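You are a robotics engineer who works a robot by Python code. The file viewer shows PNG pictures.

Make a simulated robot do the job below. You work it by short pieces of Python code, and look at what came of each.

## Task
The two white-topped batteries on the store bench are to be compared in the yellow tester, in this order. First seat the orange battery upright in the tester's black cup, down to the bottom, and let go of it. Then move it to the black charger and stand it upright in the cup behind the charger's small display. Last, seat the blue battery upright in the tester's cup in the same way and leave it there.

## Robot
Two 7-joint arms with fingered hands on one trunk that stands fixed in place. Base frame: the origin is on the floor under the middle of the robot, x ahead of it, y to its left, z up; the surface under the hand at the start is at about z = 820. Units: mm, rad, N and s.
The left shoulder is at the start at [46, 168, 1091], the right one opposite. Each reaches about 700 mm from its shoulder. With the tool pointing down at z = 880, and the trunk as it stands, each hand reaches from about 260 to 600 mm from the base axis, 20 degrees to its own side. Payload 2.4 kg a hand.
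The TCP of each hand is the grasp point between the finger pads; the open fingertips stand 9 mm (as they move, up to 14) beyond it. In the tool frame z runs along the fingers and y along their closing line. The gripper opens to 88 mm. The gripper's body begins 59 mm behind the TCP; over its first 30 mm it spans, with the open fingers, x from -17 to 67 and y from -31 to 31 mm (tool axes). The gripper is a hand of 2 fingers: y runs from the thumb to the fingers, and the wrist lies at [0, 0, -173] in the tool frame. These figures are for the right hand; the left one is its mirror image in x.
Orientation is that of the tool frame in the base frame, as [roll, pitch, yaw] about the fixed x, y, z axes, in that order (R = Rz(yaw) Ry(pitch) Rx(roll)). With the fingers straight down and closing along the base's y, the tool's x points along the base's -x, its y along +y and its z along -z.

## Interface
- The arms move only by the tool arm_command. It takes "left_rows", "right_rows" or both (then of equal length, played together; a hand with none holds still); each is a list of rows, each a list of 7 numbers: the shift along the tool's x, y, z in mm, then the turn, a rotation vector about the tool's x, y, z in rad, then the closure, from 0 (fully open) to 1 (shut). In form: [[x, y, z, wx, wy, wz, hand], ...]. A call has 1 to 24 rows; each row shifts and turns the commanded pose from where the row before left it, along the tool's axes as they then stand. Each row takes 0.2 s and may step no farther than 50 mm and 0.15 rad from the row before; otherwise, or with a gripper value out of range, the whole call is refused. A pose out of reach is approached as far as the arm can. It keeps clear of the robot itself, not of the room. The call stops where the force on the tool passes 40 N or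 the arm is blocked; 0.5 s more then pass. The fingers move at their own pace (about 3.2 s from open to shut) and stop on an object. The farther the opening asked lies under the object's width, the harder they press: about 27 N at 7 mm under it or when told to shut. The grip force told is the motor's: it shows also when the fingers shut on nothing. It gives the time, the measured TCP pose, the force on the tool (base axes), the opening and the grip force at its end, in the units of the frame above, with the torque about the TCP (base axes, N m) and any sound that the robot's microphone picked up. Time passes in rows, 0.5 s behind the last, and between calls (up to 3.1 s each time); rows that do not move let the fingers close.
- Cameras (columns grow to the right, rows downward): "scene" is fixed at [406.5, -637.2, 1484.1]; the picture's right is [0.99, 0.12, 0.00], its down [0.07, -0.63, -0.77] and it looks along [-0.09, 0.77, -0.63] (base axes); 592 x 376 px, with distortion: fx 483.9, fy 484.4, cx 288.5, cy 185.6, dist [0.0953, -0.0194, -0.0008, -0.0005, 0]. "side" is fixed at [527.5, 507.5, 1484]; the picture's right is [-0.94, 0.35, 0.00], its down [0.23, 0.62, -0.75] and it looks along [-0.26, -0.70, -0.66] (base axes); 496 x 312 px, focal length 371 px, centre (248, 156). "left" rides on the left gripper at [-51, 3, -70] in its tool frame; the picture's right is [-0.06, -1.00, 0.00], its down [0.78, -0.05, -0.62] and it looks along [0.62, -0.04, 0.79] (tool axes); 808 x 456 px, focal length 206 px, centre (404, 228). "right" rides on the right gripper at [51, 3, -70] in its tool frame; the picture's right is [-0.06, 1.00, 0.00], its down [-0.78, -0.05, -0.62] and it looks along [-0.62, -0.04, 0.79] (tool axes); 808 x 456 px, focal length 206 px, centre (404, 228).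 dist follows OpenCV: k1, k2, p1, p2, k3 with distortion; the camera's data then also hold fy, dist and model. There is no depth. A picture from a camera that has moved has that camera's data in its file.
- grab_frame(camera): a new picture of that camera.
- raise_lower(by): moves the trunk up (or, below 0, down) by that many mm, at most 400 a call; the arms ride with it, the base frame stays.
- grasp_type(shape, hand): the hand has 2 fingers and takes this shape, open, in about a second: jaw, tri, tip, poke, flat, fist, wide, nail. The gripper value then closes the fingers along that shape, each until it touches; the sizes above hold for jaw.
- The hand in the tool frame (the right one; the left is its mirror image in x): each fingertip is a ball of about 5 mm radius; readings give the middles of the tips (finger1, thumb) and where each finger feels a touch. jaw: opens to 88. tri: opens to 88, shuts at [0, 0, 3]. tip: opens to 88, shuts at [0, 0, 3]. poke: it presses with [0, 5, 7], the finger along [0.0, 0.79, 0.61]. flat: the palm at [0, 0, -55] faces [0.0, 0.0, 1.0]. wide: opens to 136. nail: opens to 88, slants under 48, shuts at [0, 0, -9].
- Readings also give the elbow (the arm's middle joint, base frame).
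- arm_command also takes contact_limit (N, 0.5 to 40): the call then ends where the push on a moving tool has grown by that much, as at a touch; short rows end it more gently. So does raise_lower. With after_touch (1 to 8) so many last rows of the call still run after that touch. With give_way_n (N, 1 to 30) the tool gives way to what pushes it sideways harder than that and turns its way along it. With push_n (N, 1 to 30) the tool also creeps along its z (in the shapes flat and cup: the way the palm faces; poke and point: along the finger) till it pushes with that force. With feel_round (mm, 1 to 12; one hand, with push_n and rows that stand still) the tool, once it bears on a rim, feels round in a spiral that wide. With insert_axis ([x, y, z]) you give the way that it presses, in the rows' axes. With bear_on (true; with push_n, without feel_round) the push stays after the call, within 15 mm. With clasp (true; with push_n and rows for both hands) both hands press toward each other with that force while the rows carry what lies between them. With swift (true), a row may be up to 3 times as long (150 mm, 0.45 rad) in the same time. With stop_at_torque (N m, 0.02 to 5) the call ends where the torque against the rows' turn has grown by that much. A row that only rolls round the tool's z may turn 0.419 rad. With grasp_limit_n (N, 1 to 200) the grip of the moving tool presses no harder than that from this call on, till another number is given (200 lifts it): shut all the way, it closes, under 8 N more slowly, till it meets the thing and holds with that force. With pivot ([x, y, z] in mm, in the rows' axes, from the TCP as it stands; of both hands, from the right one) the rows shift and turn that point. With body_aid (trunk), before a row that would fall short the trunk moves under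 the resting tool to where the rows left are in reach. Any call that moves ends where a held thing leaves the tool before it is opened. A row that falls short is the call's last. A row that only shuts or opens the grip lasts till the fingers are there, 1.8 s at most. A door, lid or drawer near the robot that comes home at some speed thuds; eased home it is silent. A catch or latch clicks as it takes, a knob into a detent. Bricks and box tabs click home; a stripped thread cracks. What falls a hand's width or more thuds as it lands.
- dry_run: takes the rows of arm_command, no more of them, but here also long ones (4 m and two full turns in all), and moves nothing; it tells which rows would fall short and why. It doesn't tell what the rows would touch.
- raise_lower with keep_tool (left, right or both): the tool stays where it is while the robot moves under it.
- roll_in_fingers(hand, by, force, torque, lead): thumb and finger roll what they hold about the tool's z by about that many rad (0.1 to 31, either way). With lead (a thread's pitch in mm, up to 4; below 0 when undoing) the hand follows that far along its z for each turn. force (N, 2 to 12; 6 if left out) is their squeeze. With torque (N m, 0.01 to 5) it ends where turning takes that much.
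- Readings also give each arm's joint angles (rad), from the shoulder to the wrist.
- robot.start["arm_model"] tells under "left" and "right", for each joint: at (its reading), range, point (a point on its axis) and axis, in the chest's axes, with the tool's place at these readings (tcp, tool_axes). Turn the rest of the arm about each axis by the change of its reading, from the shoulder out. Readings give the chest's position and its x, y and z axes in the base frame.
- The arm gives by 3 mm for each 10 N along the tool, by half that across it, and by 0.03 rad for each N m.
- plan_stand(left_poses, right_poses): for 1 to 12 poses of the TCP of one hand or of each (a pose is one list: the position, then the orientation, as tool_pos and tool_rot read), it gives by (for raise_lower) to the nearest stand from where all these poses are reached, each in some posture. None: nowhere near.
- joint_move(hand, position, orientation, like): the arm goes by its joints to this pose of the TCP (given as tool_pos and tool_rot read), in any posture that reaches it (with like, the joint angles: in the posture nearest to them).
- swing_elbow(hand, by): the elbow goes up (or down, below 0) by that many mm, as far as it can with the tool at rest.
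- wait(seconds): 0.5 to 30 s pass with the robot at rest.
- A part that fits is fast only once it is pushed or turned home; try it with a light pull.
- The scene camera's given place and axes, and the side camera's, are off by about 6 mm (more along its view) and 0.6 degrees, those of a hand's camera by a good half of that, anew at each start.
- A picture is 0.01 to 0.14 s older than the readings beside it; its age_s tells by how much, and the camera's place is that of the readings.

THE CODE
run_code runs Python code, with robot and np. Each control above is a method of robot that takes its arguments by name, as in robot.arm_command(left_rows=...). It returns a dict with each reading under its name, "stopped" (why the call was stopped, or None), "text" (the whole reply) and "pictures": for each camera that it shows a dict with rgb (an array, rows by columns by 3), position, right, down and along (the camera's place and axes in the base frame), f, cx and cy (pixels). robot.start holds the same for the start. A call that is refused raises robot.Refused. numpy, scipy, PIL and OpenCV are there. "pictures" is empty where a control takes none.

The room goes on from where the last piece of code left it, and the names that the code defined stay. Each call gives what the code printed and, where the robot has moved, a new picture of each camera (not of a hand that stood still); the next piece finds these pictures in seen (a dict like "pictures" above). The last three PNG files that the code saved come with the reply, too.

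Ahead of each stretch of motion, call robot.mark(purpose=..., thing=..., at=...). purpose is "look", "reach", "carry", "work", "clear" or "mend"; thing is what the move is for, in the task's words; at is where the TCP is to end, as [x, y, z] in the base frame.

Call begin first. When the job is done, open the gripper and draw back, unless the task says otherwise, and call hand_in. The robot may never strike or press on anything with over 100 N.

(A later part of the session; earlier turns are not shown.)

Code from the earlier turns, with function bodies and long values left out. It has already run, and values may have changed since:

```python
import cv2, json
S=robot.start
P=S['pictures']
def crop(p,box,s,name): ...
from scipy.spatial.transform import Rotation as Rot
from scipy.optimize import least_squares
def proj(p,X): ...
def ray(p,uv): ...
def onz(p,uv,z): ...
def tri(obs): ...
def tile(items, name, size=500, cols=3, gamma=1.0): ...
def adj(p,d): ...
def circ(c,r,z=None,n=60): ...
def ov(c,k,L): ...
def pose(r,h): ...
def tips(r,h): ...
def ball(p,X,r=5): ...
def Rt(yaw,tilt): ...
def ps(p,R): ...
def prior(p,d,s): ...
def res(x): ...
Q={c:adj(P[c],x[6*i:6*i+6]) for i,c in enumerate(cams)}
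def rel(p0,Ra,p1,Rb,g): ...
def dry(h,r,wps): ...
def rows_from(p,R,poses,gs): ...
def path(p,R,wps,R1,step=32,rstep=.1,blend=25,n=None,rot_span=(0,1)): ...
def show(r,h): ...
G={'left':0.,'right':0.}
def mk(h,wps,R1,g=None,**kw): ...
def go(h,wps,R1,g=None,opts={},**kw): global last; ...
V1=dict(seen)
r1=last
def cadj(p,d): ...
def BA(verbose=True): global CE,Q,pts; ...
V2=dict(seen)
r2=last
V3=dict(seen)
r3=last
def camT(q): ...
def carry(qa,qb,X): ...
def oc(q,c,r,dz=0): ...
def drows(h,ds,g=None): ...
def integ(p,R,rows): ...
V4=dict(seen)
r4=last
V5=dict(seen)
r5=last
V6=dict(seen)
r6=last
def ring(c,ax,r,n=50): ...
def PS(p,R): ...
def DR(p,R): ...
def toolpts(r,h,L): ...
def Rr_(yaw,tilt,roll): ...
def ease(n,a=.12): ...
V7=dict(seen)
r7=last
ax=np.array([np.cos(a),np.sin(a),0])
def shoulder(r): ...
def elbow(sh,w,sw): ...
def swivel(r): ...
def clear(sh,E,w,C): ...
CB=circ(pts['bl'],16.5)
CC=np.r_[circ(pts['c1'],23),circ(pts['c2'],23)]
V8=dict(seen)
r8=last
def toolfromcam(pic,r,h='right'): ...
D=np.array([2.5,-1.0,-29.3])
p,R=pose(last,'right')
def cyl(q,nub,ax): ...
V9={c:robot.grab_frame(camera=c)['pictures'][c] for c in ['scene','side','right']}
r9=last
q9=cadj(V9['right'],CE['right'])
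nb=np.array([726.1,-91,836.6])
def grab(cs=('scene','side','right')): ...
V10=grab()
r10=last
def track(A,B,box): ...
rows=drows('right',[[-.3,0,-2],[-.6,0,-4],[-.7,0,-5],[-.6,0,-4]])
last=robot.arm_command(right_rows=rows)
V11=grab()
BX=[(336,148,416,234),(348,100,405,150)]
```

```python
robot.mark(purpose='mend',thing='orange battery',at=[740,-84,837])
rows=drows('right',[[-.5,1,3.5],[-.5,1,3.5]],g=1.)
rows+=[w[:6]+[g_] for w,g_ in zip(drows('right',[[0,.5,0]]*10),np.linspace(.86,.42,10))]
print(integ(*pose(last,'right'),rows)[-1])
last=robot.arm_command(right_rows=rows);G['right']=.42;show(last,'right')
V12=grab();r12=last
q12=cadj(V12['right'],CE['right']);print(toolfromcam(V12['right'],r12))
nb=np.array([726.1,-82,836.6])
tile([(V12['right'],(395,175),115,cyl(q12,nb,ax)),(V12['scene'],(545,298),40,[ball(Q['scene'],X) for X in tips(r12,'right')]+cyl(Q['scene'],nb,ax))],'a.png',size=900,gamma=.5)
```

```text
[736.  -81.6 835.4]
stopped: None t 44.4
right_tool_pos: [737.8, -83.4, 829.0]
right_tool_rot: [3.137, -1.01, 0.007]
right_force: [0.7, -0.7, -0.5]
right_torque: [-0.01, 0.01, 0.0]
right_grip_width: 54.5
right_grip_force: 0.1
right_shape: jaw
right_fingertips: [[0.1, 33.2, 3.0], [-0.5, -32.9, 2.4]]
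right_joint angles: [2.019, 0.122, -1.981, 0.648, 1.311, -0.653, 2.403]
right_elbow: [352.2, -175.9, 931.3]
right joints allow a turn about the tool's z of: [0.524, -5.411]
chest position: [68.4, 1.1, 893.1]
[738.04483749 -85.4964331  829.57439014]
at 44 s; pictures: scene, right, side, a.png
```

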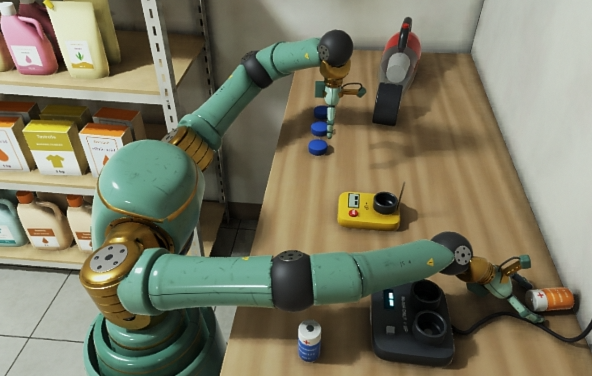

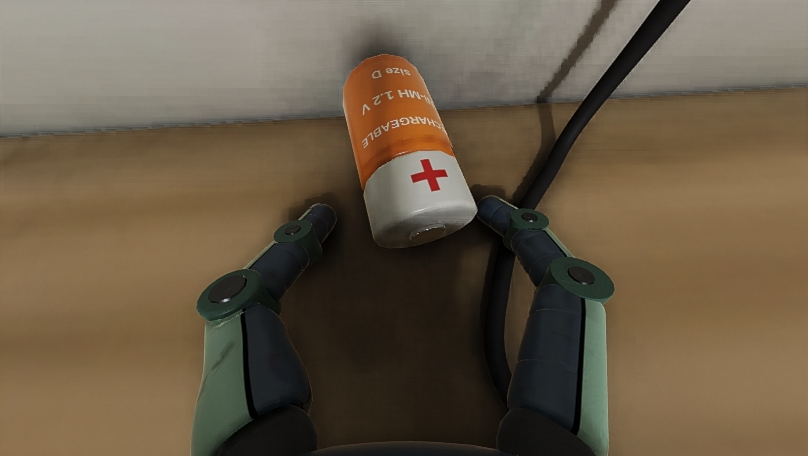

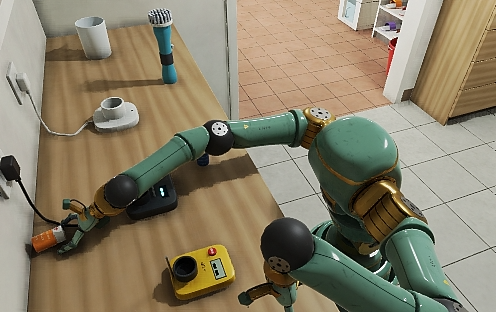

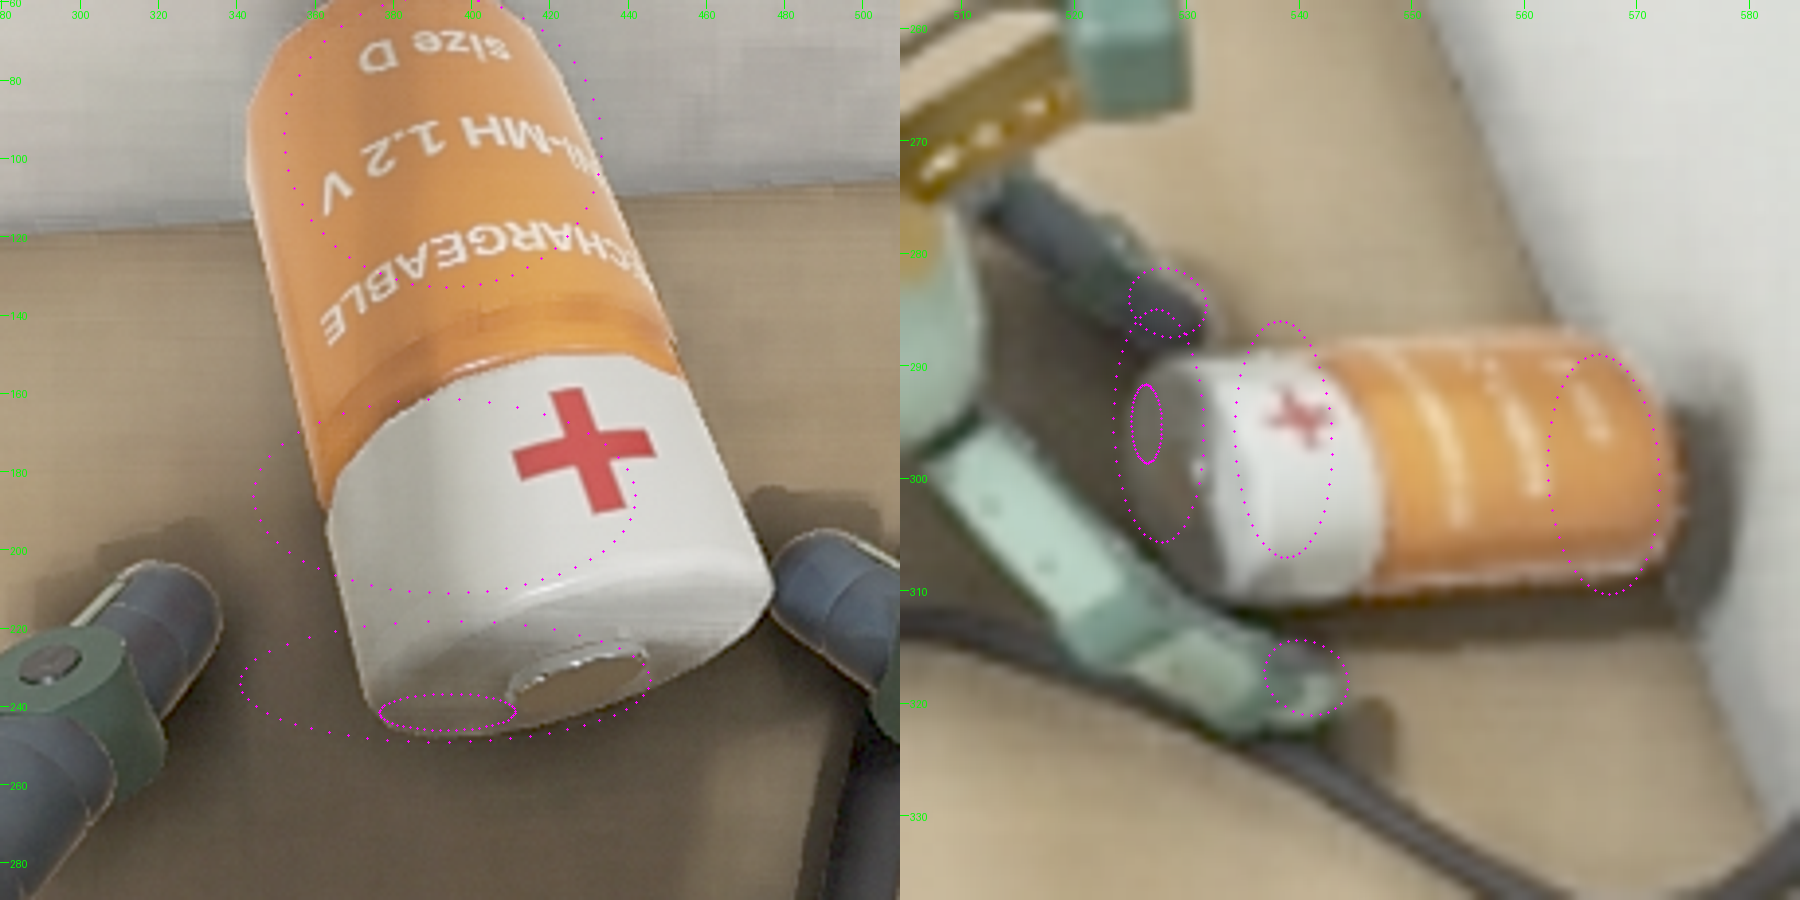

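```python
def fitcyl(q,sil,nubuv,rings,x0,r=16.5):
    def un(x): return x[:3],Rot.from_rotvec(x[3]*A1+x[4]*A2).apply(ax0)
    ax0=np.array(x0[1],float);A1=np.cross(ax0,[.01,1,.02]);A1/=np.linalg.norm(A1);A2=np.cross(ax0,A1)
    def res(x):
        n,a=un(x);o=[]
        for uv in sil:
            d=ray(q,np.array(uv)+.5);c=np.cross(d,a);o.append((abs((n-q['position'])@c)/np.linalg.norm(c)-r)*2.6)
        if nubuv is not None:o+=list(proj(q,n)[0]-.5-nubuv)
        for dd,uv in rings:
            o.append(np.linalg.norm(proj(q,ring(n+a*dd,a,r,1500))-.5-uv,axis=1).min())
        return o
    s=least_squares(res,np.r_[x0[0],0,0],x_scale=[1,1,1,.02,.02]);return (*un(s.x),s.fun.round(1))
n_,a_,f_=fitcyl(q12,[(343.4,110.6),(361.3,184.7),(372.8,235.8),(422.6,72.3),(453.3,151.5),(476.3,205.2)],(427.7,235.8),[],([727,-92,837],[1,.2,0]))
print(n_,a_/np.linalg.norm(a_),np.degrees(np.arctan2(a_[1],a_[0])),f_);a_=a_/np.linalg.norm(a_)
tile([(V12['right'],(405,155),115,cyl(q12,n_,a_)),(V12['scene'],(545,298),40,cyl(Q['scene'],n_,a_)),(V12['side'],(50,238),30,cyl(Q['side'],n_,a_))],'a.png',size=630,gamma=.5)
sh=shoulder(last);sw,_=swivel(last);print(sw)
for yaw,t in [(12,58),(12,56),(8,57)]:
    Rg=Rr_(yaw,t,180);q=n_+a_*17.5;q[2]=837.3;w=q-173*Rg[:,2]
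    print(yaw,t,q.round(1),[(round(elbow(sh,w,s)[1]),clear(sh,elbow(sh,w,s)[0]+[0,-12,5],w,CB),clear(sh,elbow(sh,w,s)[0],w,CC)) for s in (sw,1.)],dry('right',last,[(q,Rg)]))
```

```text
[727.36985093 -92.7146243  837.45962837] [0.97137747 0.2305491  0.05720954] 13.351672711678786 [ 0.1 -0.3  0.2  0.2 -0.6  0.4 -0.   0. ]
0.4549936490697783
12 58 [744.4 -88.7 837.3] [(521, 14, 23), (521, 26, 25)] every row is in reach
right fingertips at the last pose, as now bent (base frame): [[753.0, -120.0, 834.0], [740.0, -57.0, 834.0]]
12 56 [744.4 -88.7 837.3] [(524, 23, 24), (524, 23, 24)] every row is in reach
right fingertips at the last pose, as now bent (base frame): [[753.0, -120.0, 834.0], [740.0, -57.0, 834.0]]
8 57 [744.4 -88.7 837.3] [(522, 20, 24), (522, 29, 26)] every row is in reach
right fingertips at the last pose, as now bent (base frame): [[751.0, -120.0, 834.0], [742.0, -57.0, 834.0]]
at 44 s; pictures: scene, side, a.png
```

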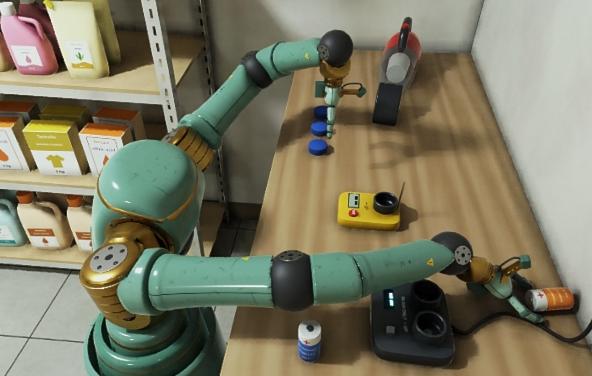

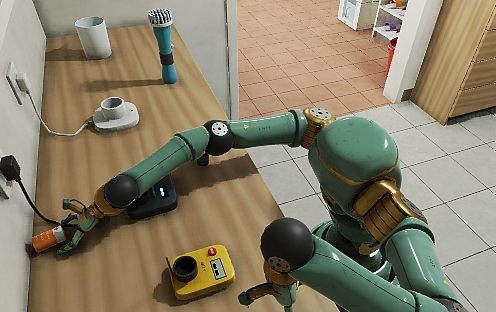

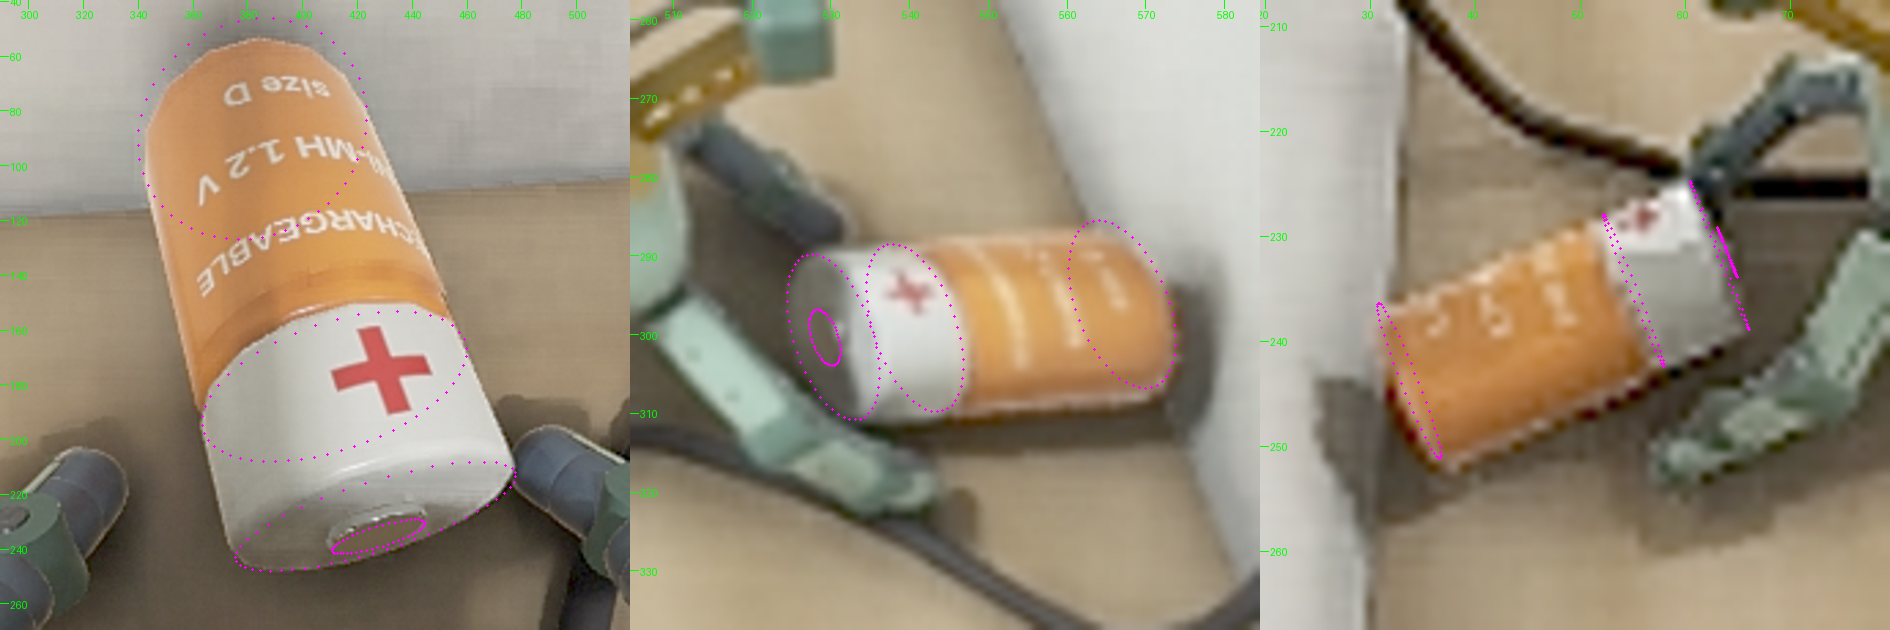

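```python
RG=Rr_(12,57,180)
p,R=pose(last,'right')
rows=mk('right',[p+[1.5,-3,5.5],p+[6,-4,8.2]],RG,n=5,rot_span=(.1,1))
print(integ(p,R,rows).round(1))
assert 836<integ(p,R,rows)[-1][2]<839
last=robot.arm_command(right_rows=rows,contact_limit=5);show(last,'right')
p,R=pose(last,'right');print(clear(shoulder(last),np.array(last['right_elbow']),p-173*R[:,2],CB),clear(shoulder(last),np.array(last['right_elbow']),p-173*R[:,2],CC))
V13=grab();r13=last
q13=cadj(V13['right'],CE['right']);print(toolfromcam(V13['right'],r13))
a=np.radians(12.8);ax=np.array([np.cos(a),np.sin(a),0]);nb=np.array([728,-92.6,836.8])
tile([(V13['right'],(405,180),105,cyl(q13,nb,ax)),(V13['scene'],(545,298),40,[ball(Q['scene'],X) for X in tips(r13,'right')]+cyl(Q['scene'],nb,ax))],'a.png',size=840,gamma=.5)
```

```text
[[738.1 -84.  830. ]
 [738.8 -85.4 832.6]
 [740.4 -86.5 834.9]
 [742.8 -87.2 836.6]
 [743.8 -87.4 837.2]]
stopped: None t 45.8
right_tool_pos: [744.5, -89.4, 836.6]
right_tool_rot: [-3.134, -0.995, 0.199]
right_force: [0.0, 0.4, 0.4]
right_torque: [-0.02, 0.02, -0.02]
right_grip_width: 52.6
right_grip_force: 0.1
right_shape: jaw
right_fingertips: [[0.5, 30.8, 3.4], [-0.4, -31.6, 2.7]]
right_joint angles: [1.955, 0.131, -1.752, 0.475, 1.587, -0.621, 1.799]
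right_elbow: [354.4, -173.3, 916.2]
right joints allow a turn about the tool's z of: [1.222, -4.712]
chest position: [68.4, 1.0, 893.1]
9 23
[745.01429786 -88.42521939 836.52159164]
at 46 s; pictures: scene, right, side, a.png
```

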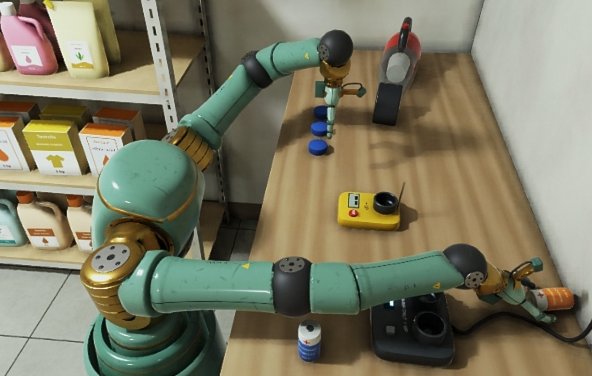

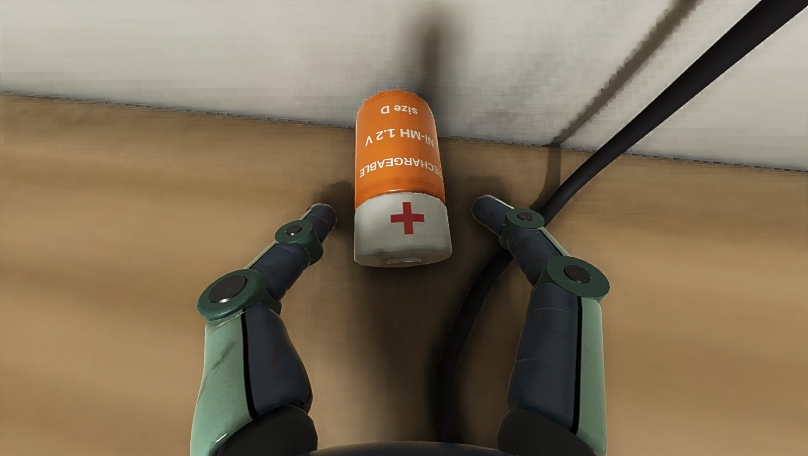

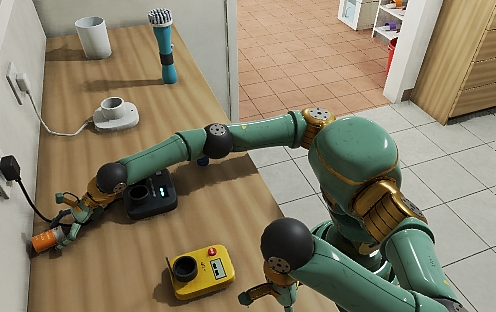

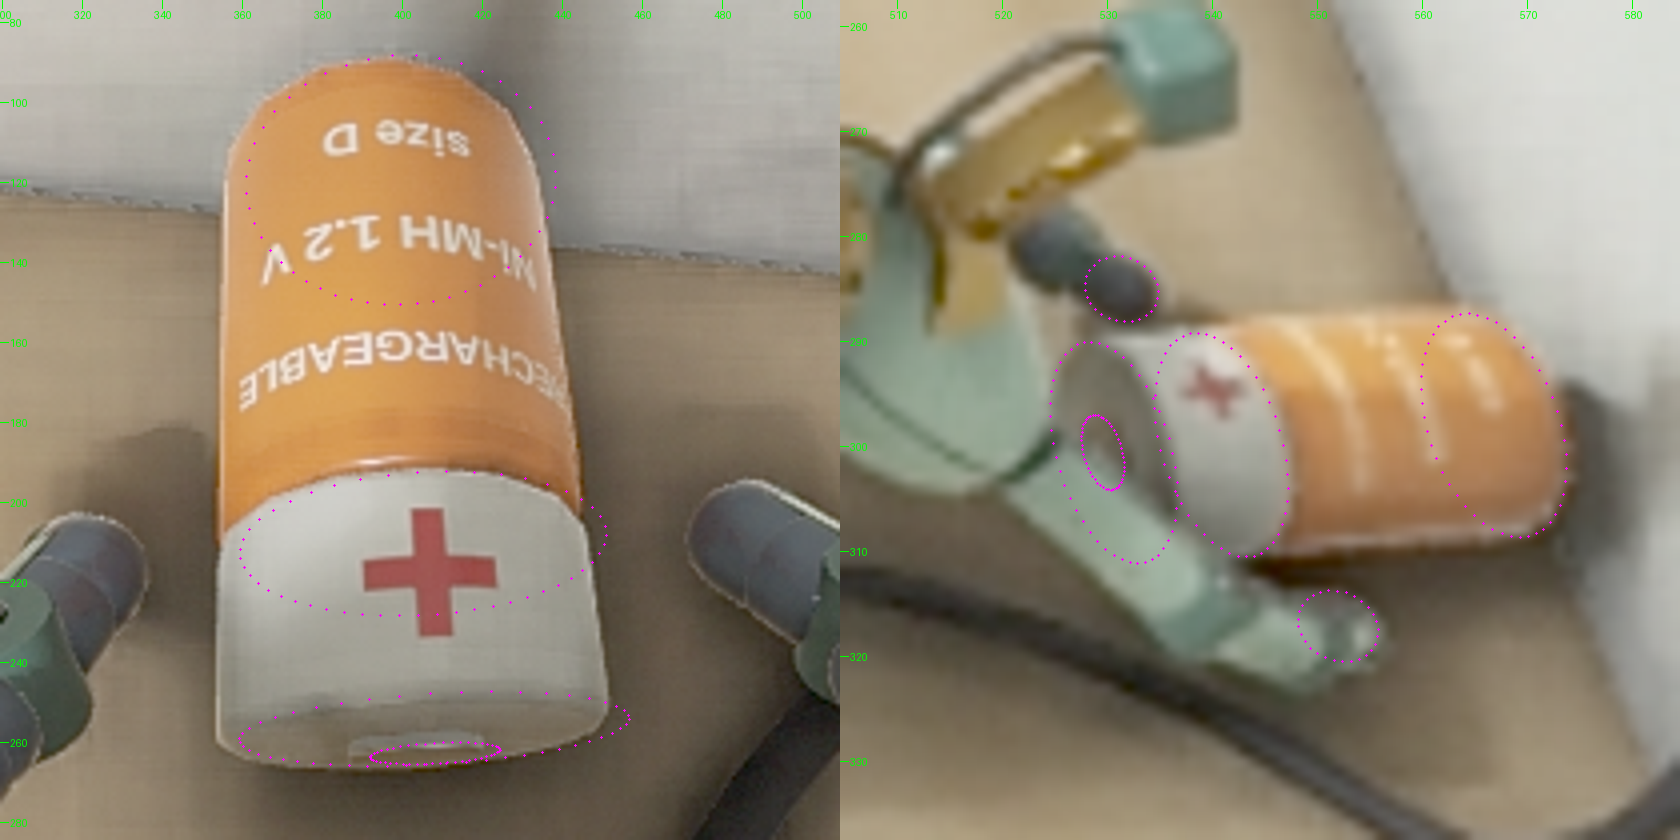

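```python
from scipy.ndimage import map_coordinates
def camtool(h):
    # corrected camera in the tool frame, averaged over past views
    L_=[(P,S),(V4,r4),(V5,r5),(V6,r6),(V7,r7),(V8,r8),(V9,r9),(V10,r10),(V12,r12),(V13,r13)] if h=='right' else [(P,S),(V1,r1),(V2,r2),(V3,r3),(V4,r4),(V7,r7)]
    o={'f':206.1,'cx':404.,'cy':228.}
    for a in ['right','down','along']:
        v=np.mean([pose(r_,h)[1].T@V[h][a] for V,r_ in L_],0);o[a]=v/np.linalg.norm(v)
    o['position']=np.mean([pose(r_,h)[1].T@(V[h]['position']-pose(r_,h)[0]) for V,r_ in L_],0)
    return cadj(o,CE[h])
CT={h:camtool(h) for h in('left','right')}
def edgefit(q,rgb,n,a,r=16.5,band=18.3,wins=(7,3,2)):
    img=cv2.GaussianBlur(np.sqrt(np.asarray(rgb).astype(np.float32)),(0,0),.6)
    n=np.array(n,float);a=np.array(a,float)/np.linalg.norm(a)
    def model(n,a):
        v=q['position']-n;v=v-a*(v@a);D=np.linalg.norm(v);e1=v/D;e2=np.cross(a,e1);th=np.arccos(r/D);X=[];T=[]
        for s in(-1,1):
            for d in np.linspace(5,54,22):
                X.append(n+a*d+r*(np.cos(th)*e1+s*np.sin(th)*e2));T.append(a)
        for t in np.linspace(-th*.85,th*.85,24):
            X.append(n+a*band+r*(np.cos(t)*e1+np.sin(t)*e2));T.append(-np.sin(t)*e1+np.cos(t)*e2)
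        for t in np.linspace(-th*.8,th*.8,16):
            X.append(n+a*58.8+r*(np.cos(t)*e1+np.sin(t)*e2));T.append(-np.sin(t)*e1+np.cos(t)*e2)
        return np.array(X),np.array(T)
    for win in wins:
        X,T=model(n,a);uv=proj(q,X)-.5;t=proj(q,X+T*.1)-.5-uv;t/=np.linalg.norm(t,axis=1)[:,None];N=np.c_[-t[:,1],t[:,0]]
        s=np.arange(-win,win+.01,.25);S_=uv[:,None]+s[None,:,None]*N[:,None]
        def smp(o): return np.stack([map_coordinates(img[...,k],[S_[...,1]+o*N[:,1:2],S_[...,0]+o*N[:,0:1]],order=1) for k in range(3)],-1)
        g_=np.linalg.norm(smp(.7)-smp(-.7),axis=-1);E=uv+s[g_.argmax(1)][:,None]*N
        A1=np.cross(a,[.01,1,.02]);A1/=np.linalg.norm(A1);A2=np.cross(a,A1)
        un=lambda x:(n+x[:3],Rot.from_rotvec(x[3]*A1+x[4]*A2).apply(a))
        so=least_squares(lambda x:((proj(q,model(*un(x))[0])-.5-E)*N).sum(1),np.zeros(5),x_scale=[1,1,1,.02,.02],loss='cauchy',f_scale=win/5)
        n,a=un(so.x)
    return n,a,np.median(abs(so.fun)),E
def inhand(h,pic,ang,y=0,d=19,init=None):
    a=np.array([np.sin(np.radians(ang)),0,np.cos(np.radians(ang))]);c=np.array([0,y,2.7])
    n,a,m,E=edgefit(CT[h],pic['rgb'],*(init if init else (c-a*d,a)))
    c=np.array([0,0,2.7]);d=(c-n)@a;o=n+a*d-c;lat=np.cross([0,1,0],a)
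    print('grip %.1f from nub, y %.2f, off-axis(+x) %.2f, angle %.1f, skew %.1f, res %.2f'%(d,o[1],o@lat,np.degrees(np.arctan2(a[0],a[2])),np.degrees(np.arcsin(a[1])),m))
    return n,a,(pic,proj(CT[h],n+a*25)[0],110,cyl(CT[h],n,a)+[E])
it=[inhand('left',V2['left'],0,-1.7)[2],inhand('left',V3['left'],0,-1.7)[2],inhand('right',V5['right'],25,-2.3)[2],inhand('right',V9['right'],-32,0,17)[2],inhand('right',V10['right'],-32,-11,17)[2],inhand('right',V13['right'],-33,-1.3)[2]]
tile(it,'a.png',gamma=.6,size=560)
```

```text
grip 20.4 from nub, y -1.84, off-axis(+x) 0.41, angle -0.7, skew -0.8, res 0.23
grip 20.4 from nub, y -1.84, off-axis(+x) 0.43, angle -0.7, skew -0.8, res 0.23
grip 20.3 from nub, y -2.05, off-axis(+x) -0.64, angle 20.3, skew 0.5, res 0.44
code33:16: RuntimeWarning: invalid value encountered in arccos
  v=q['position']-n;v=v-a*(v@a);D=np.linalg.norm(v);e1=v/D;e2=np.cross(a,e1);th=np.arccos(r/D);X=[];T=[]
Traceback (most recent call last):
  File "code33", line 41, in <module>
    it=[inhand('left',V2['left'],0,-1.7)[2],inhand('left',V3['left'],0,-1.7)[2],inhand('right',V5['right'],25,-2.3)[2],inhand('right',V9['right'],-32,0,17)[2],inhand('right',V10['right'],-32,-11,17)[2],inhand('right',V13['right'],-33,-1.3)[2]]
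                                                                                                                       ~~~~~~^^^^^^^^^^^^^^^^^^^^^^^^^^^^^^
  File "code33", line 37, in inhand
    n,a,m,E=edgefit(CT[h],pic['rgb'],*(init if init else (c-a*d,a)))
            ~~~~~~~^^^^^^^^^^^^^^^^^^^^^^^^^^^^^^^^^^^^^^^^^^^^^^^^^
  File "code33", line 32, in edgefit
    so=least_squares(lambda x:((proj(q,model(*un(x))[0])-.5-E)*N).sum(1),np.zeros(5),x_scale=[1,1,1,.02,.02],loss='cauchy',f_scale=win/5)
ValueError: Residuals are not finite in the initial point.
at 46 s; pictures: none, as the robot has not moved
```

```python
it=[inhand('left',V2['left'],0,-1.7)[2],inhand('left',V3['left'],0,-1.7)[2],inhand('right',V5['right'],25,-2.3)[2],inhand('right',V9['right'],32,0,17)[2],inhand('right',V10['right'],32,-11,17)[2],inhand('right',V13['right'],33,-1.3)[2]]
tile(it,'a.png',gamma=.6,size=560)
```

```text
grip 20.4 from nub, y -1.84, off-axis(+x) 0.41, angle -0.7, skew -0.8, res 0.23
grip 20.4 from nub, y -1.84, off-axis(+x) 0.43, angle -0.7, skew -0.8, res 0.23
grip 20.3 from nub, y -2.05, off-axis(+x) -0.64, angle 20.3, skew 0.5, res 0.44
grip 17.7 from nub, y 0.61, off-axis(+x) 1.20, angle 32.9, skew 1.7, res 0.25
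grip 18.5 from nub, y -9.88, off-axis(+x) 1.39, angle 33.1, skew 3.2, res 0.27
grip 20.5 from nub, y -0.97, off-axis(+x) 2.80, angle 32.8, skew -1.6, res 0.25
at 46 s; pictures: a.png
```

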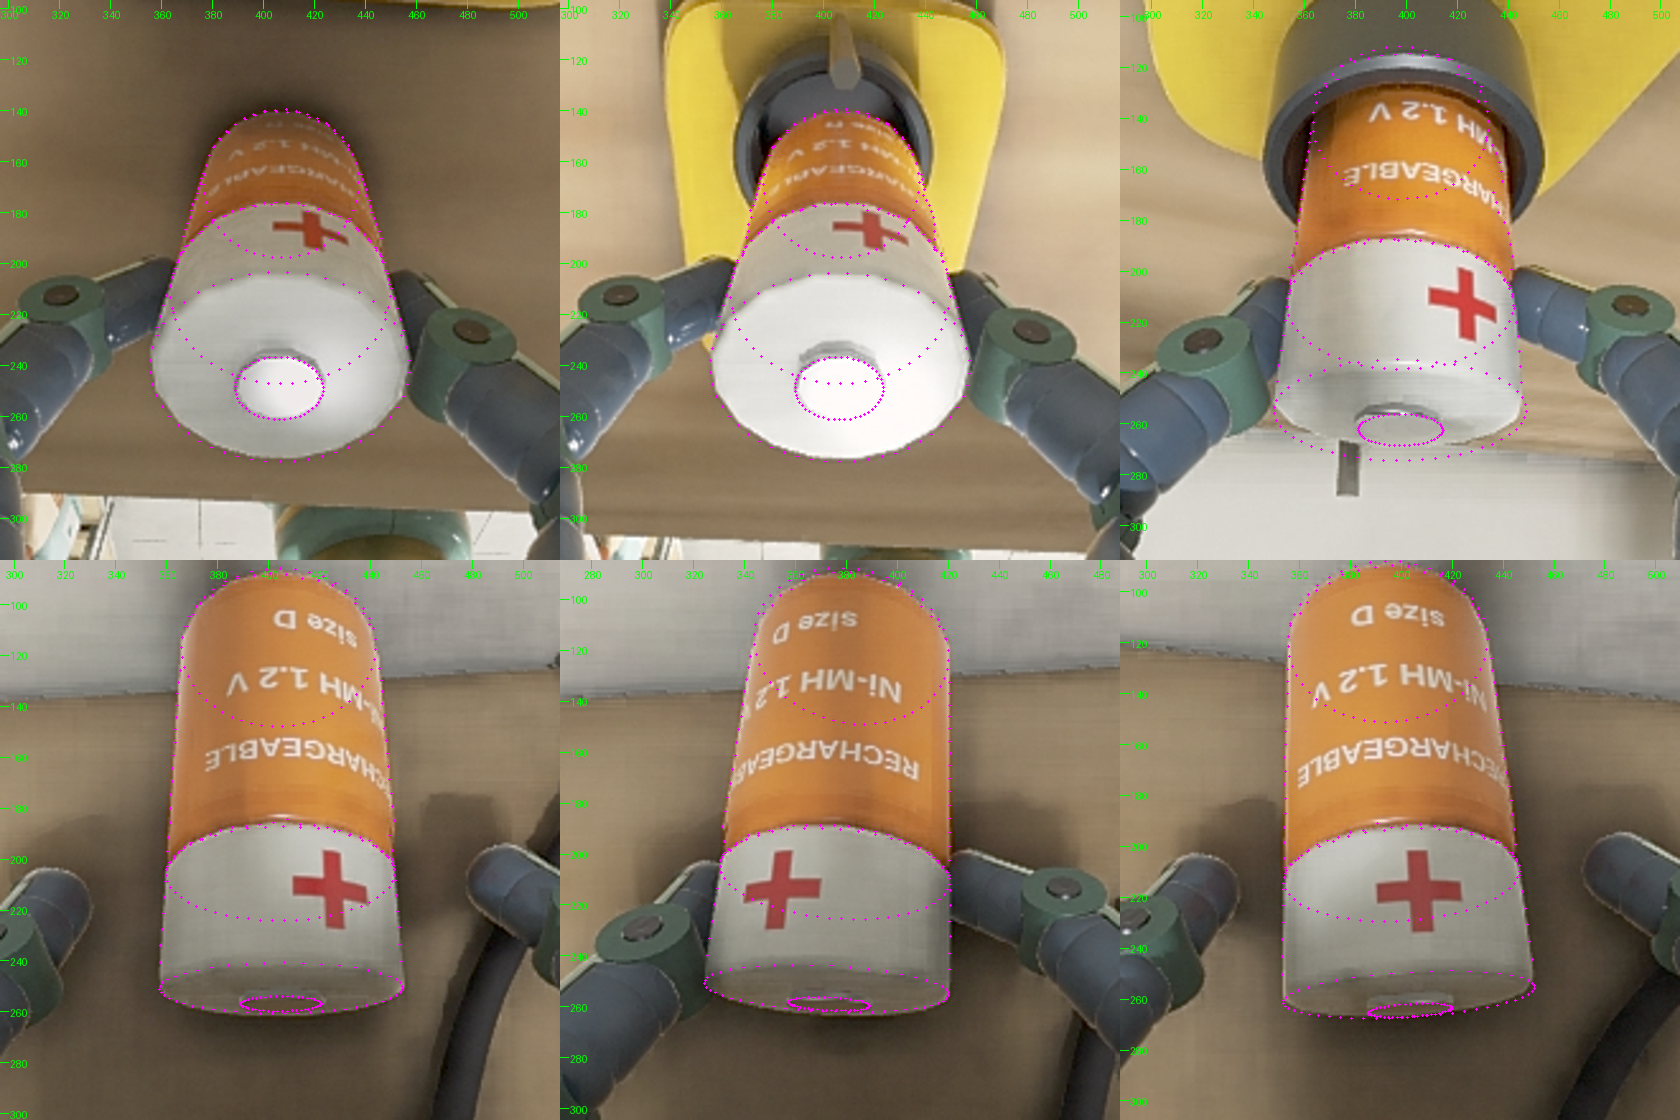

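```python
rows=[w[:6]+[g_] for w,g_ in zip(drows('right',[[0,.4,1.1],[0,.4,1.1]]+[[0,0,0]]*5),[.47,.52,.57,.62,.67,.72,.78])]
print(integ(*pose(last,'right'),rows)[-1])
last=robot.arm_command(right_rows=rows,grasp_limit_n=12);G['right']=.78;show(last,'right')
V14=grab();r14=last
n14,a14,t_=inhand('right',V14['right'],33,np.mean([t[1] for t in last['right_fingertips']]),20)
tile([t_],'a.png',gamma=.6,size=700)
```

```text
[744.5 -88.6 838.8]
stopped: None t 48.3
right_tool_pos: [744.0, -85.9, 838.2]
right_tool_rot: [-3.134, -0.995, 0.199]
right_force: [-0.1, 0.6, -0.1]
right_mean force: [-0.18, 0.04, 0.1]
right_torque: [0.0, 0.0, 0.03]
right_grip_width: 28.6
right_grip_force: 12.2
right_shape: jaw
right_fingertips: [[-0.2, 18.7, 3.2], [0.5, -18.7, 3.0]]
right_touch: [[-0.8, 15.6, 2.8], [-0.7, -16.4, 3.0]]
right_joint angles: [1.958, 0.124, -1.751, 0.468, 1.587, -0.627, 1.798]
right_elbow: [355.8, -174.4, 918.4]
right joints allow a turn about the tool's z of: [1.222, -4.712]
chest position: [68.5, 1.1, 893.1]
grip 20.9 from nub, y 0.19, off-axis(+x) 0.72, angle 32.8, skew -0.2, res 0.29
at 48 s; pictures: scene, right, side, a.png
```

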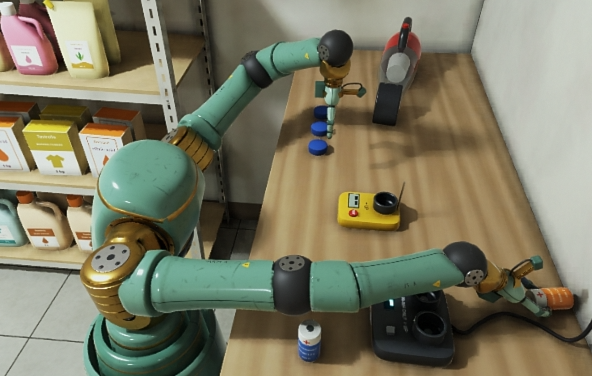

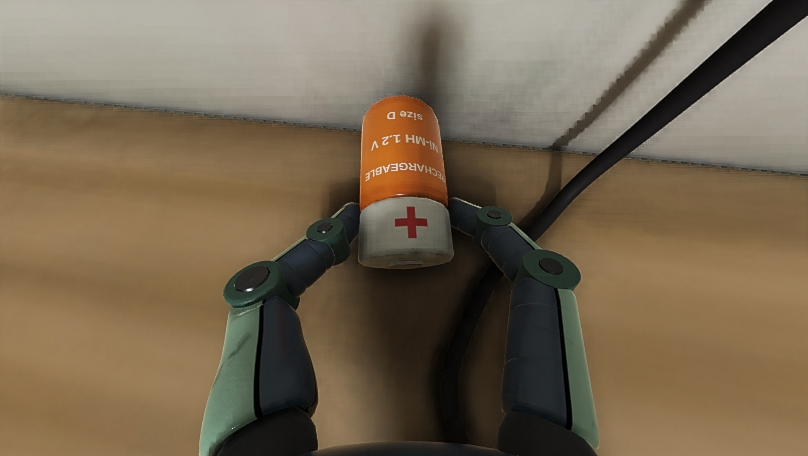

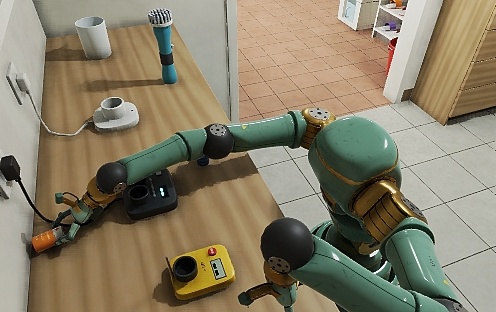

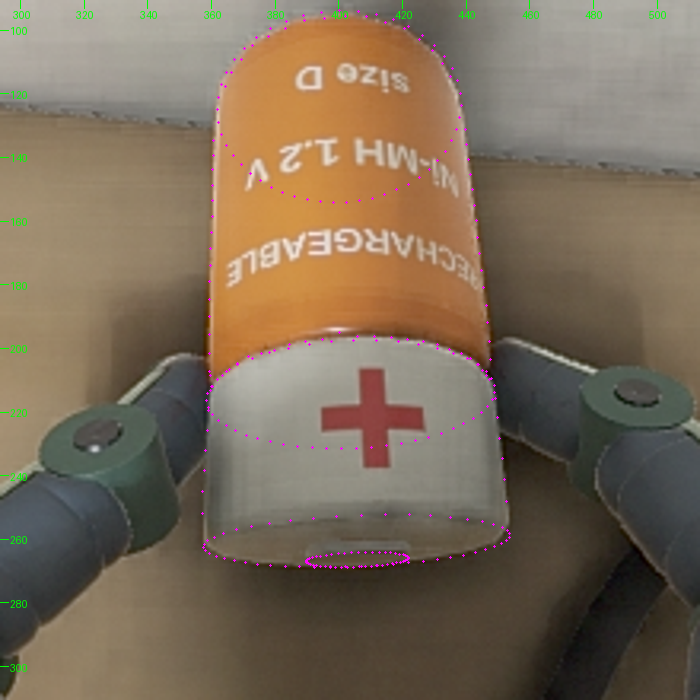

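```python
rows=drows('right',[[0,0,2],[-.3,0,4],[-.6,0,6],[-.6,0,4]])
e=integ(*pose(last,'right'),rows)[-1];print(e);assert e[2]>850
last=robot.arm_command(right_rows=rows);show(last,'right')
V15=grab();r15=last
n15,a15,t_=inhand('right',V15['right'],33,init=(n14,a14))
tile([t_,(V15['scene'],(545,290),40)],'a.png',gamma=.6,size=700)
```

```text
[742.5 -85.9 854.2]
stopped: None t 49.4
right_tool_pos: [742.3, -88.1, 854.1]
right_tool_rot: [-3.134, -0.995, 0.197]
right_force: [0.0, -0.8, -2.6]
right_torque: [0.0, 0.03, -0.03]
right_grip_width: 28.5
right_grip_force: 11.2
right_shape: jaw
right_fingertips: [[-0.2, 18.7, 3.2], [0.5, -18.7, 3.0]]
right_touch: [[0.8, 16.1, 2.2], [0.3, -16.0, 3.6]]
right_joint angles: [1.986, 0.127, -1.737, 0.471, 1.587, -0.658, 1.794]
right_elbow: [352.5, -175.3, 926.9]
right joints allow a turn about the tool's z of: [1.222, -4.712]
chest position: [68.5, 1.0, 893.1]
grip 20.8 from nub, y 0.19, off-axis(+x) 0.20, angle 27.3, skew -0.5, res 0.31
at 49 s; pictures: scene, right, side, a.png
```

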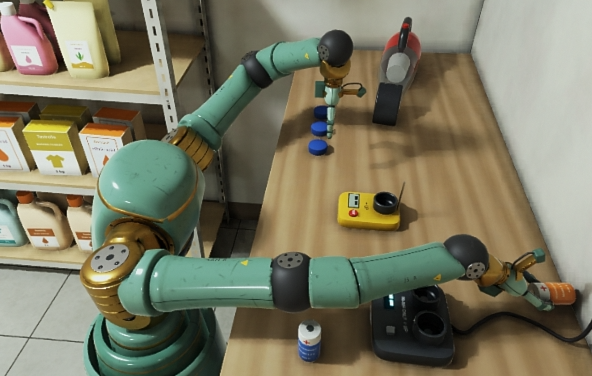

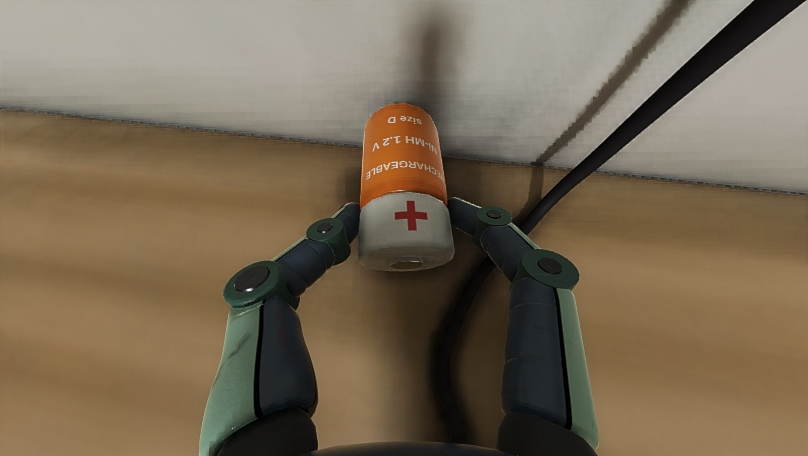

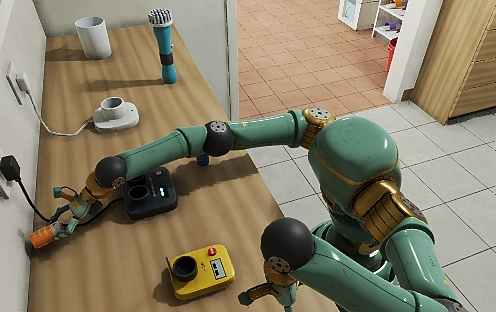

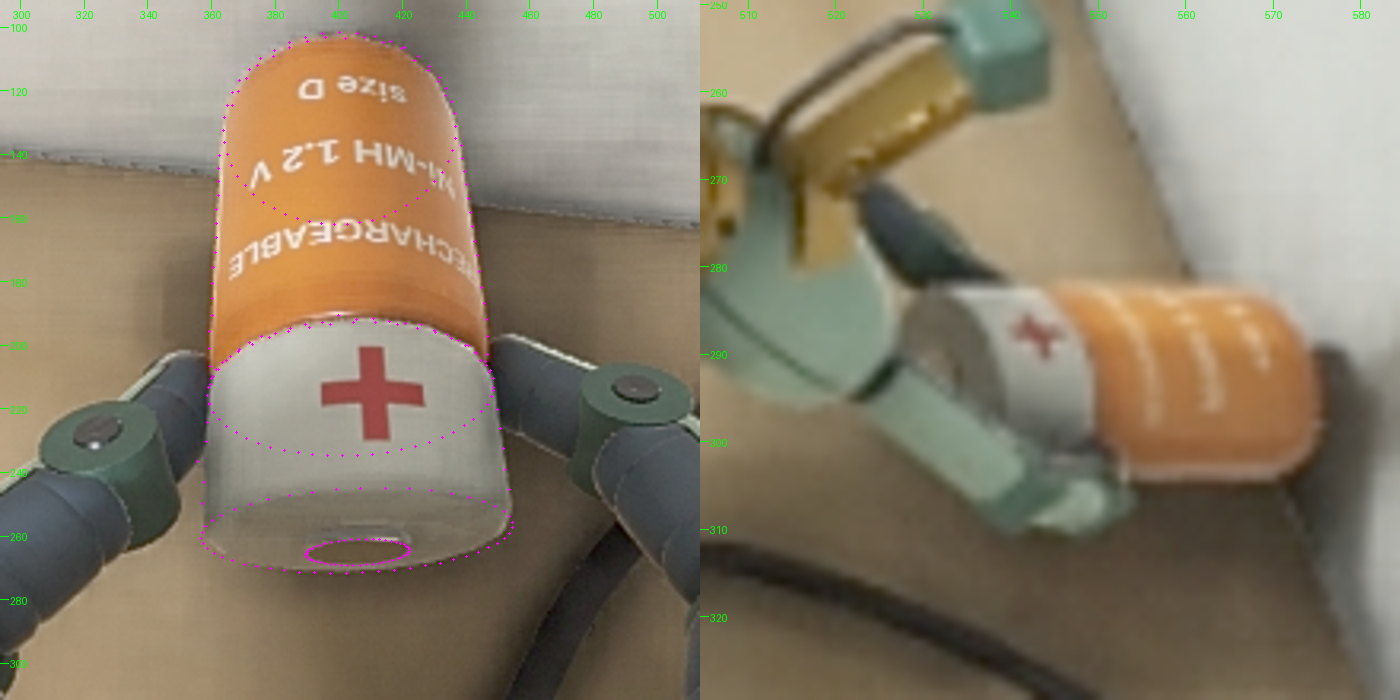

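```python
def photofit(q,A,B,n,a,init=None,r=16.5):
    def feat(p,s):
        im=np.asarray(p['rgb']).astype(np.float32)+6
        L=np.log(cv2.GaussianBlur(im,(0,0),s));return L-cv2.GaussianBlur(L,(0,0),4*s)
    v=q['position']-n;v=v-a*(v@a);D=np.linalg.norm(v);e1=v/D;e2=np.cross(a,e1);th=np.arccos(r/D)
    X=[n+a*d+r*(np.cos(t)*e1+np.sin(t)*e2) for d in np.r_[np.arange(5,19.5,.3),np.arange(24,54,.3)] for t in np.arange(-th*.8,th*.8,.02)]
    X+=[n+a*d+(r+dr)*(np.cos(th)*e1+s*np.sin(th)*e2) for d in np.r_[np.arange(3,10,.15),np.arange(27,54,.15)] for s in(-1,1) for dr in np.arange(-.8,.81,.2)]
    X=np.array(X);c=n+a*((np.array([0,0,2.7])-n)@a)
    def smp(F,X):
        uv=proj(q,X)-.5;return np.concatenate([map_coordinates(F[...,k],[uv[:,1],uv[:,0]],order=1) for k in range(3)])
    x=np.zeros(6) if init is None else np.array(init,float)
    for s in(2.,1.2,.8):
        FA,FB=feat(A,s),feat(B,s);ref=smp(FA,X)
        so=least_squares(lambda x:smp(FB,c+x[:3]+Rot.from_rotvec(x[3:]).apply(X-c))-ref,x,x_scale=[1,1,1,.03,.03,.03],diff_step=None,loss='soft_l1',f_scale=.05,max_nfev=25);x=so.x
    lat=np.cross([0,1,0],a)
    print('slid: axial %.2f, y %.2f, lateral %.2f; turned deg'%(x[:3]@a,x[1],x[:3]@lat),np.degrees(x[3:]).round(2),'rms',so.fun.std().round(3),ref.std().round(3))
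    Rm=Rot.from_rotvec(x[3:]);return c+x[:3]+Rm.apply(n-c),Rm.apply(a)
photofit(CT['right'],V14['right'],V15['right'],n14,a14,[0,0,0,0,-.096,0])
n2,a2,_=inhand('left',V2['left'],0,-1.7)
photofit(CT['left'],V2['left'],V3['left'],n2,a2)
V15b=grab(['right']);photofit(CT['right'],V15['right'],V15b['right'],n15,a15)
```

```text
slid: axial 0.20, y 0.02, lateral -0.48; turned deg [ 0.23 -5.58 -0.16] rms 0.061 0.164
grip 20.4 from nub, y -1.84, off-axis(+x) 0.41, angle -0.7, skew -0.8, res 0.23
slid: axial 0.12, y 0.00, lateral 0.08; turned deg [0.03 0.1  0.04] rms 0.116 0.172
slid: axial 0.00, y 0.00, lateral -0.00; turned deg [ 0.  0. -0.] rms 0.006 0.166
at 49 s; pictures: none, as the robot has not moved
```

```python
def shift(A,B,box):
    def f(p):
        a=np.log(np.asarray(p['rgb']).astype(np.float32)+8);a=a[...,0]
        return cv2.GaussianBlur(a,(0,0),.7)
    x0,y0,x1,y1=box;W=np.array([[1,0,x0],[0,1,y0]],np.float32)
    cc,W=cv2.findTransformECC(f(A)[y0:y1,x0:x1],f(B),W,cv2.MOTION_TRANSLATION,(3,100,1e-7),None,1)
    return round(cc,3),(W[:,2]-[x0,y0]).round(2)
for nm,b in [('thumb tip',(335,196,356,216)),('thumb knuckle',(303,214,340,242)),('thumb mid',(220,255,285,310)),('finger tip',(451,192,478,210)),('finger knuckle',(476,202,516,230)),('finger mid',(520,245,585,295))]:
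    print(nm,shift(V14['right'],V15['right'],b))
tile([(V14['right'],(405,200),110),(V15['right'],(405,200),110)],'a.png',gamma=.5,size=880)
```

```text
thumb tip (0.622, array([0.77, 0.07]))
thumb knuckle (0.967, array([-0.18,  0.16]))
thumb mid (0.999, array([-0.02,  0.  ]))
finger tip (0.949, array([-0.27, -0.43]))
finger knuckle (0.918, array([-1.02, -0.39]))
finger mid (0.997, array([-1.18, -0.33]))
at 49 s; pictures: a.png
```

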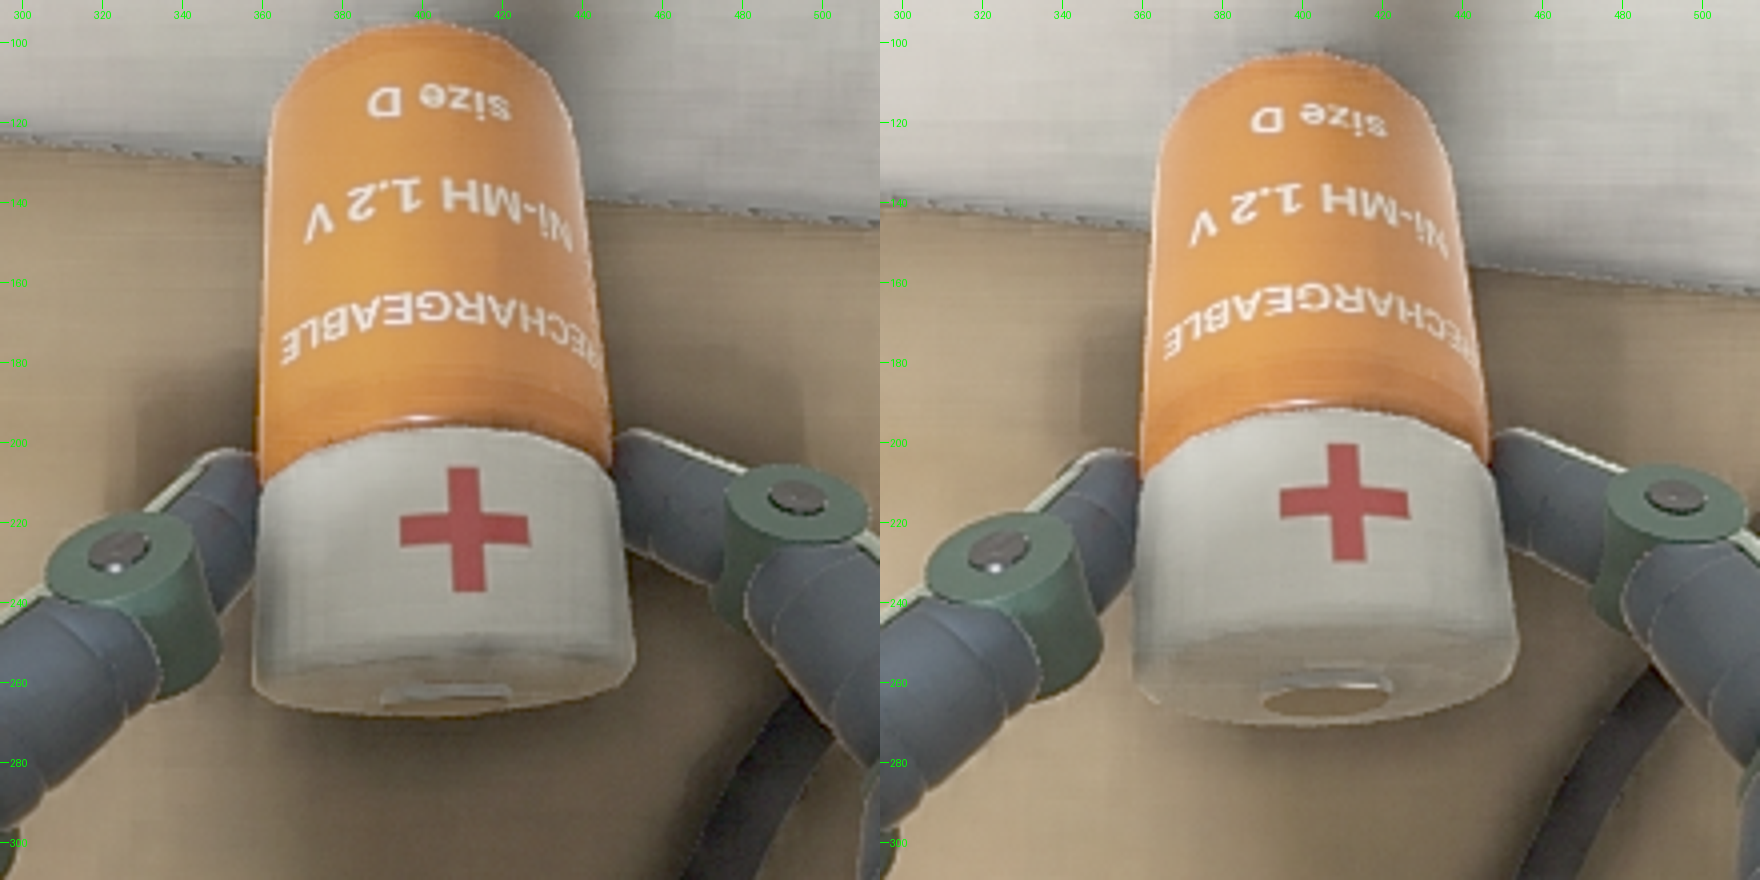

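```python
p,R=pose(last,'right');u=np.array([.12,.36,.64,.88,1])
PSs=[(p+(np.array([680,-85,873])-p)*s,Rr_(11.3,57-22*s,180)) for s in u]
for q,Rq in PSs:
    w=q-173*Rq[:,2];E,d,_,_=elbow(shoulder(last),w,.1);print(q.round(),round(d),clear(shoulder(last),E+[0,-12,0],w,CB))
rows=rows_from(p,R,PSs,[.78]*5)
last=robot.arm_command(right_rows=rows,grasp_limit_n=18);show(last,'right')
V16=grab();r16=last
n16,a16,t_=inhand('right',V16['right'],33,init=(n15,a15))
n16,a16,t_=inhand('right',V16['right'],33,init=(n16,a16))
photofit(CT['right'],V15['right'],V16['right'],n15,a15,[0,0,0,0,np.arctan2(a16[0],a16[2])-np.arctan2(a15[0],a15[2]),0])
tile([t_,(V16['scene'],(500,280),50)],'a.png',gamma=.6,size=700)
```

```text
[735. -88. 856.] 520 15
[720. -87. 861.] 518 22
[702. -86. 866.] 517 31
[687. -85. 871.] 517 39
[680. -85. 873.] 518 44
stopped: None t 51.4
right_tool_pos: [679.8, -84.7, 872.3]
right_tool_rot: [-3.14, -0.616, 0.204]
right_force: [0.1, -0.1, -0.7]
right_torque: [-0.01, 0.04, 0.0]
right_grip_width: 27.9
right_grip_force: 18.3
right_shape: jaw
right_fingertips: [[0.2, 18.6, 2.7], [-0.1, -19.6, 2.2]]
right_touch: [[0.6, 16.2, 3.7], [-0.5, -16.4, 1.3]]
right_joint angles: [2.122, 0.162, -1.712, 0.595, 1.665, -1.155, 1.82]
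right_elbow: [345.1, -184.4, 965.8]
right joints allow a turn about the tool's z of: [1.222, -4.712]
chest position: [68.5, 1.0, 893.1]
grip 20.3 from nub, y 0.20, off-axis(+x) -0.25, angle 27.7, skew -0.0, res 0.30
grip 20.3 from nub, y 0.21, off-axis(+x) -0.22, angle 27.7, skew -0.0, res 0.28
slid: axial -0.57, y -0.20, lateral 0.71; turned deg [ 0.24 -0.4   0.46] rms 0.099 0.166
at 51 s; pictures: scene, right, side, a.png
```

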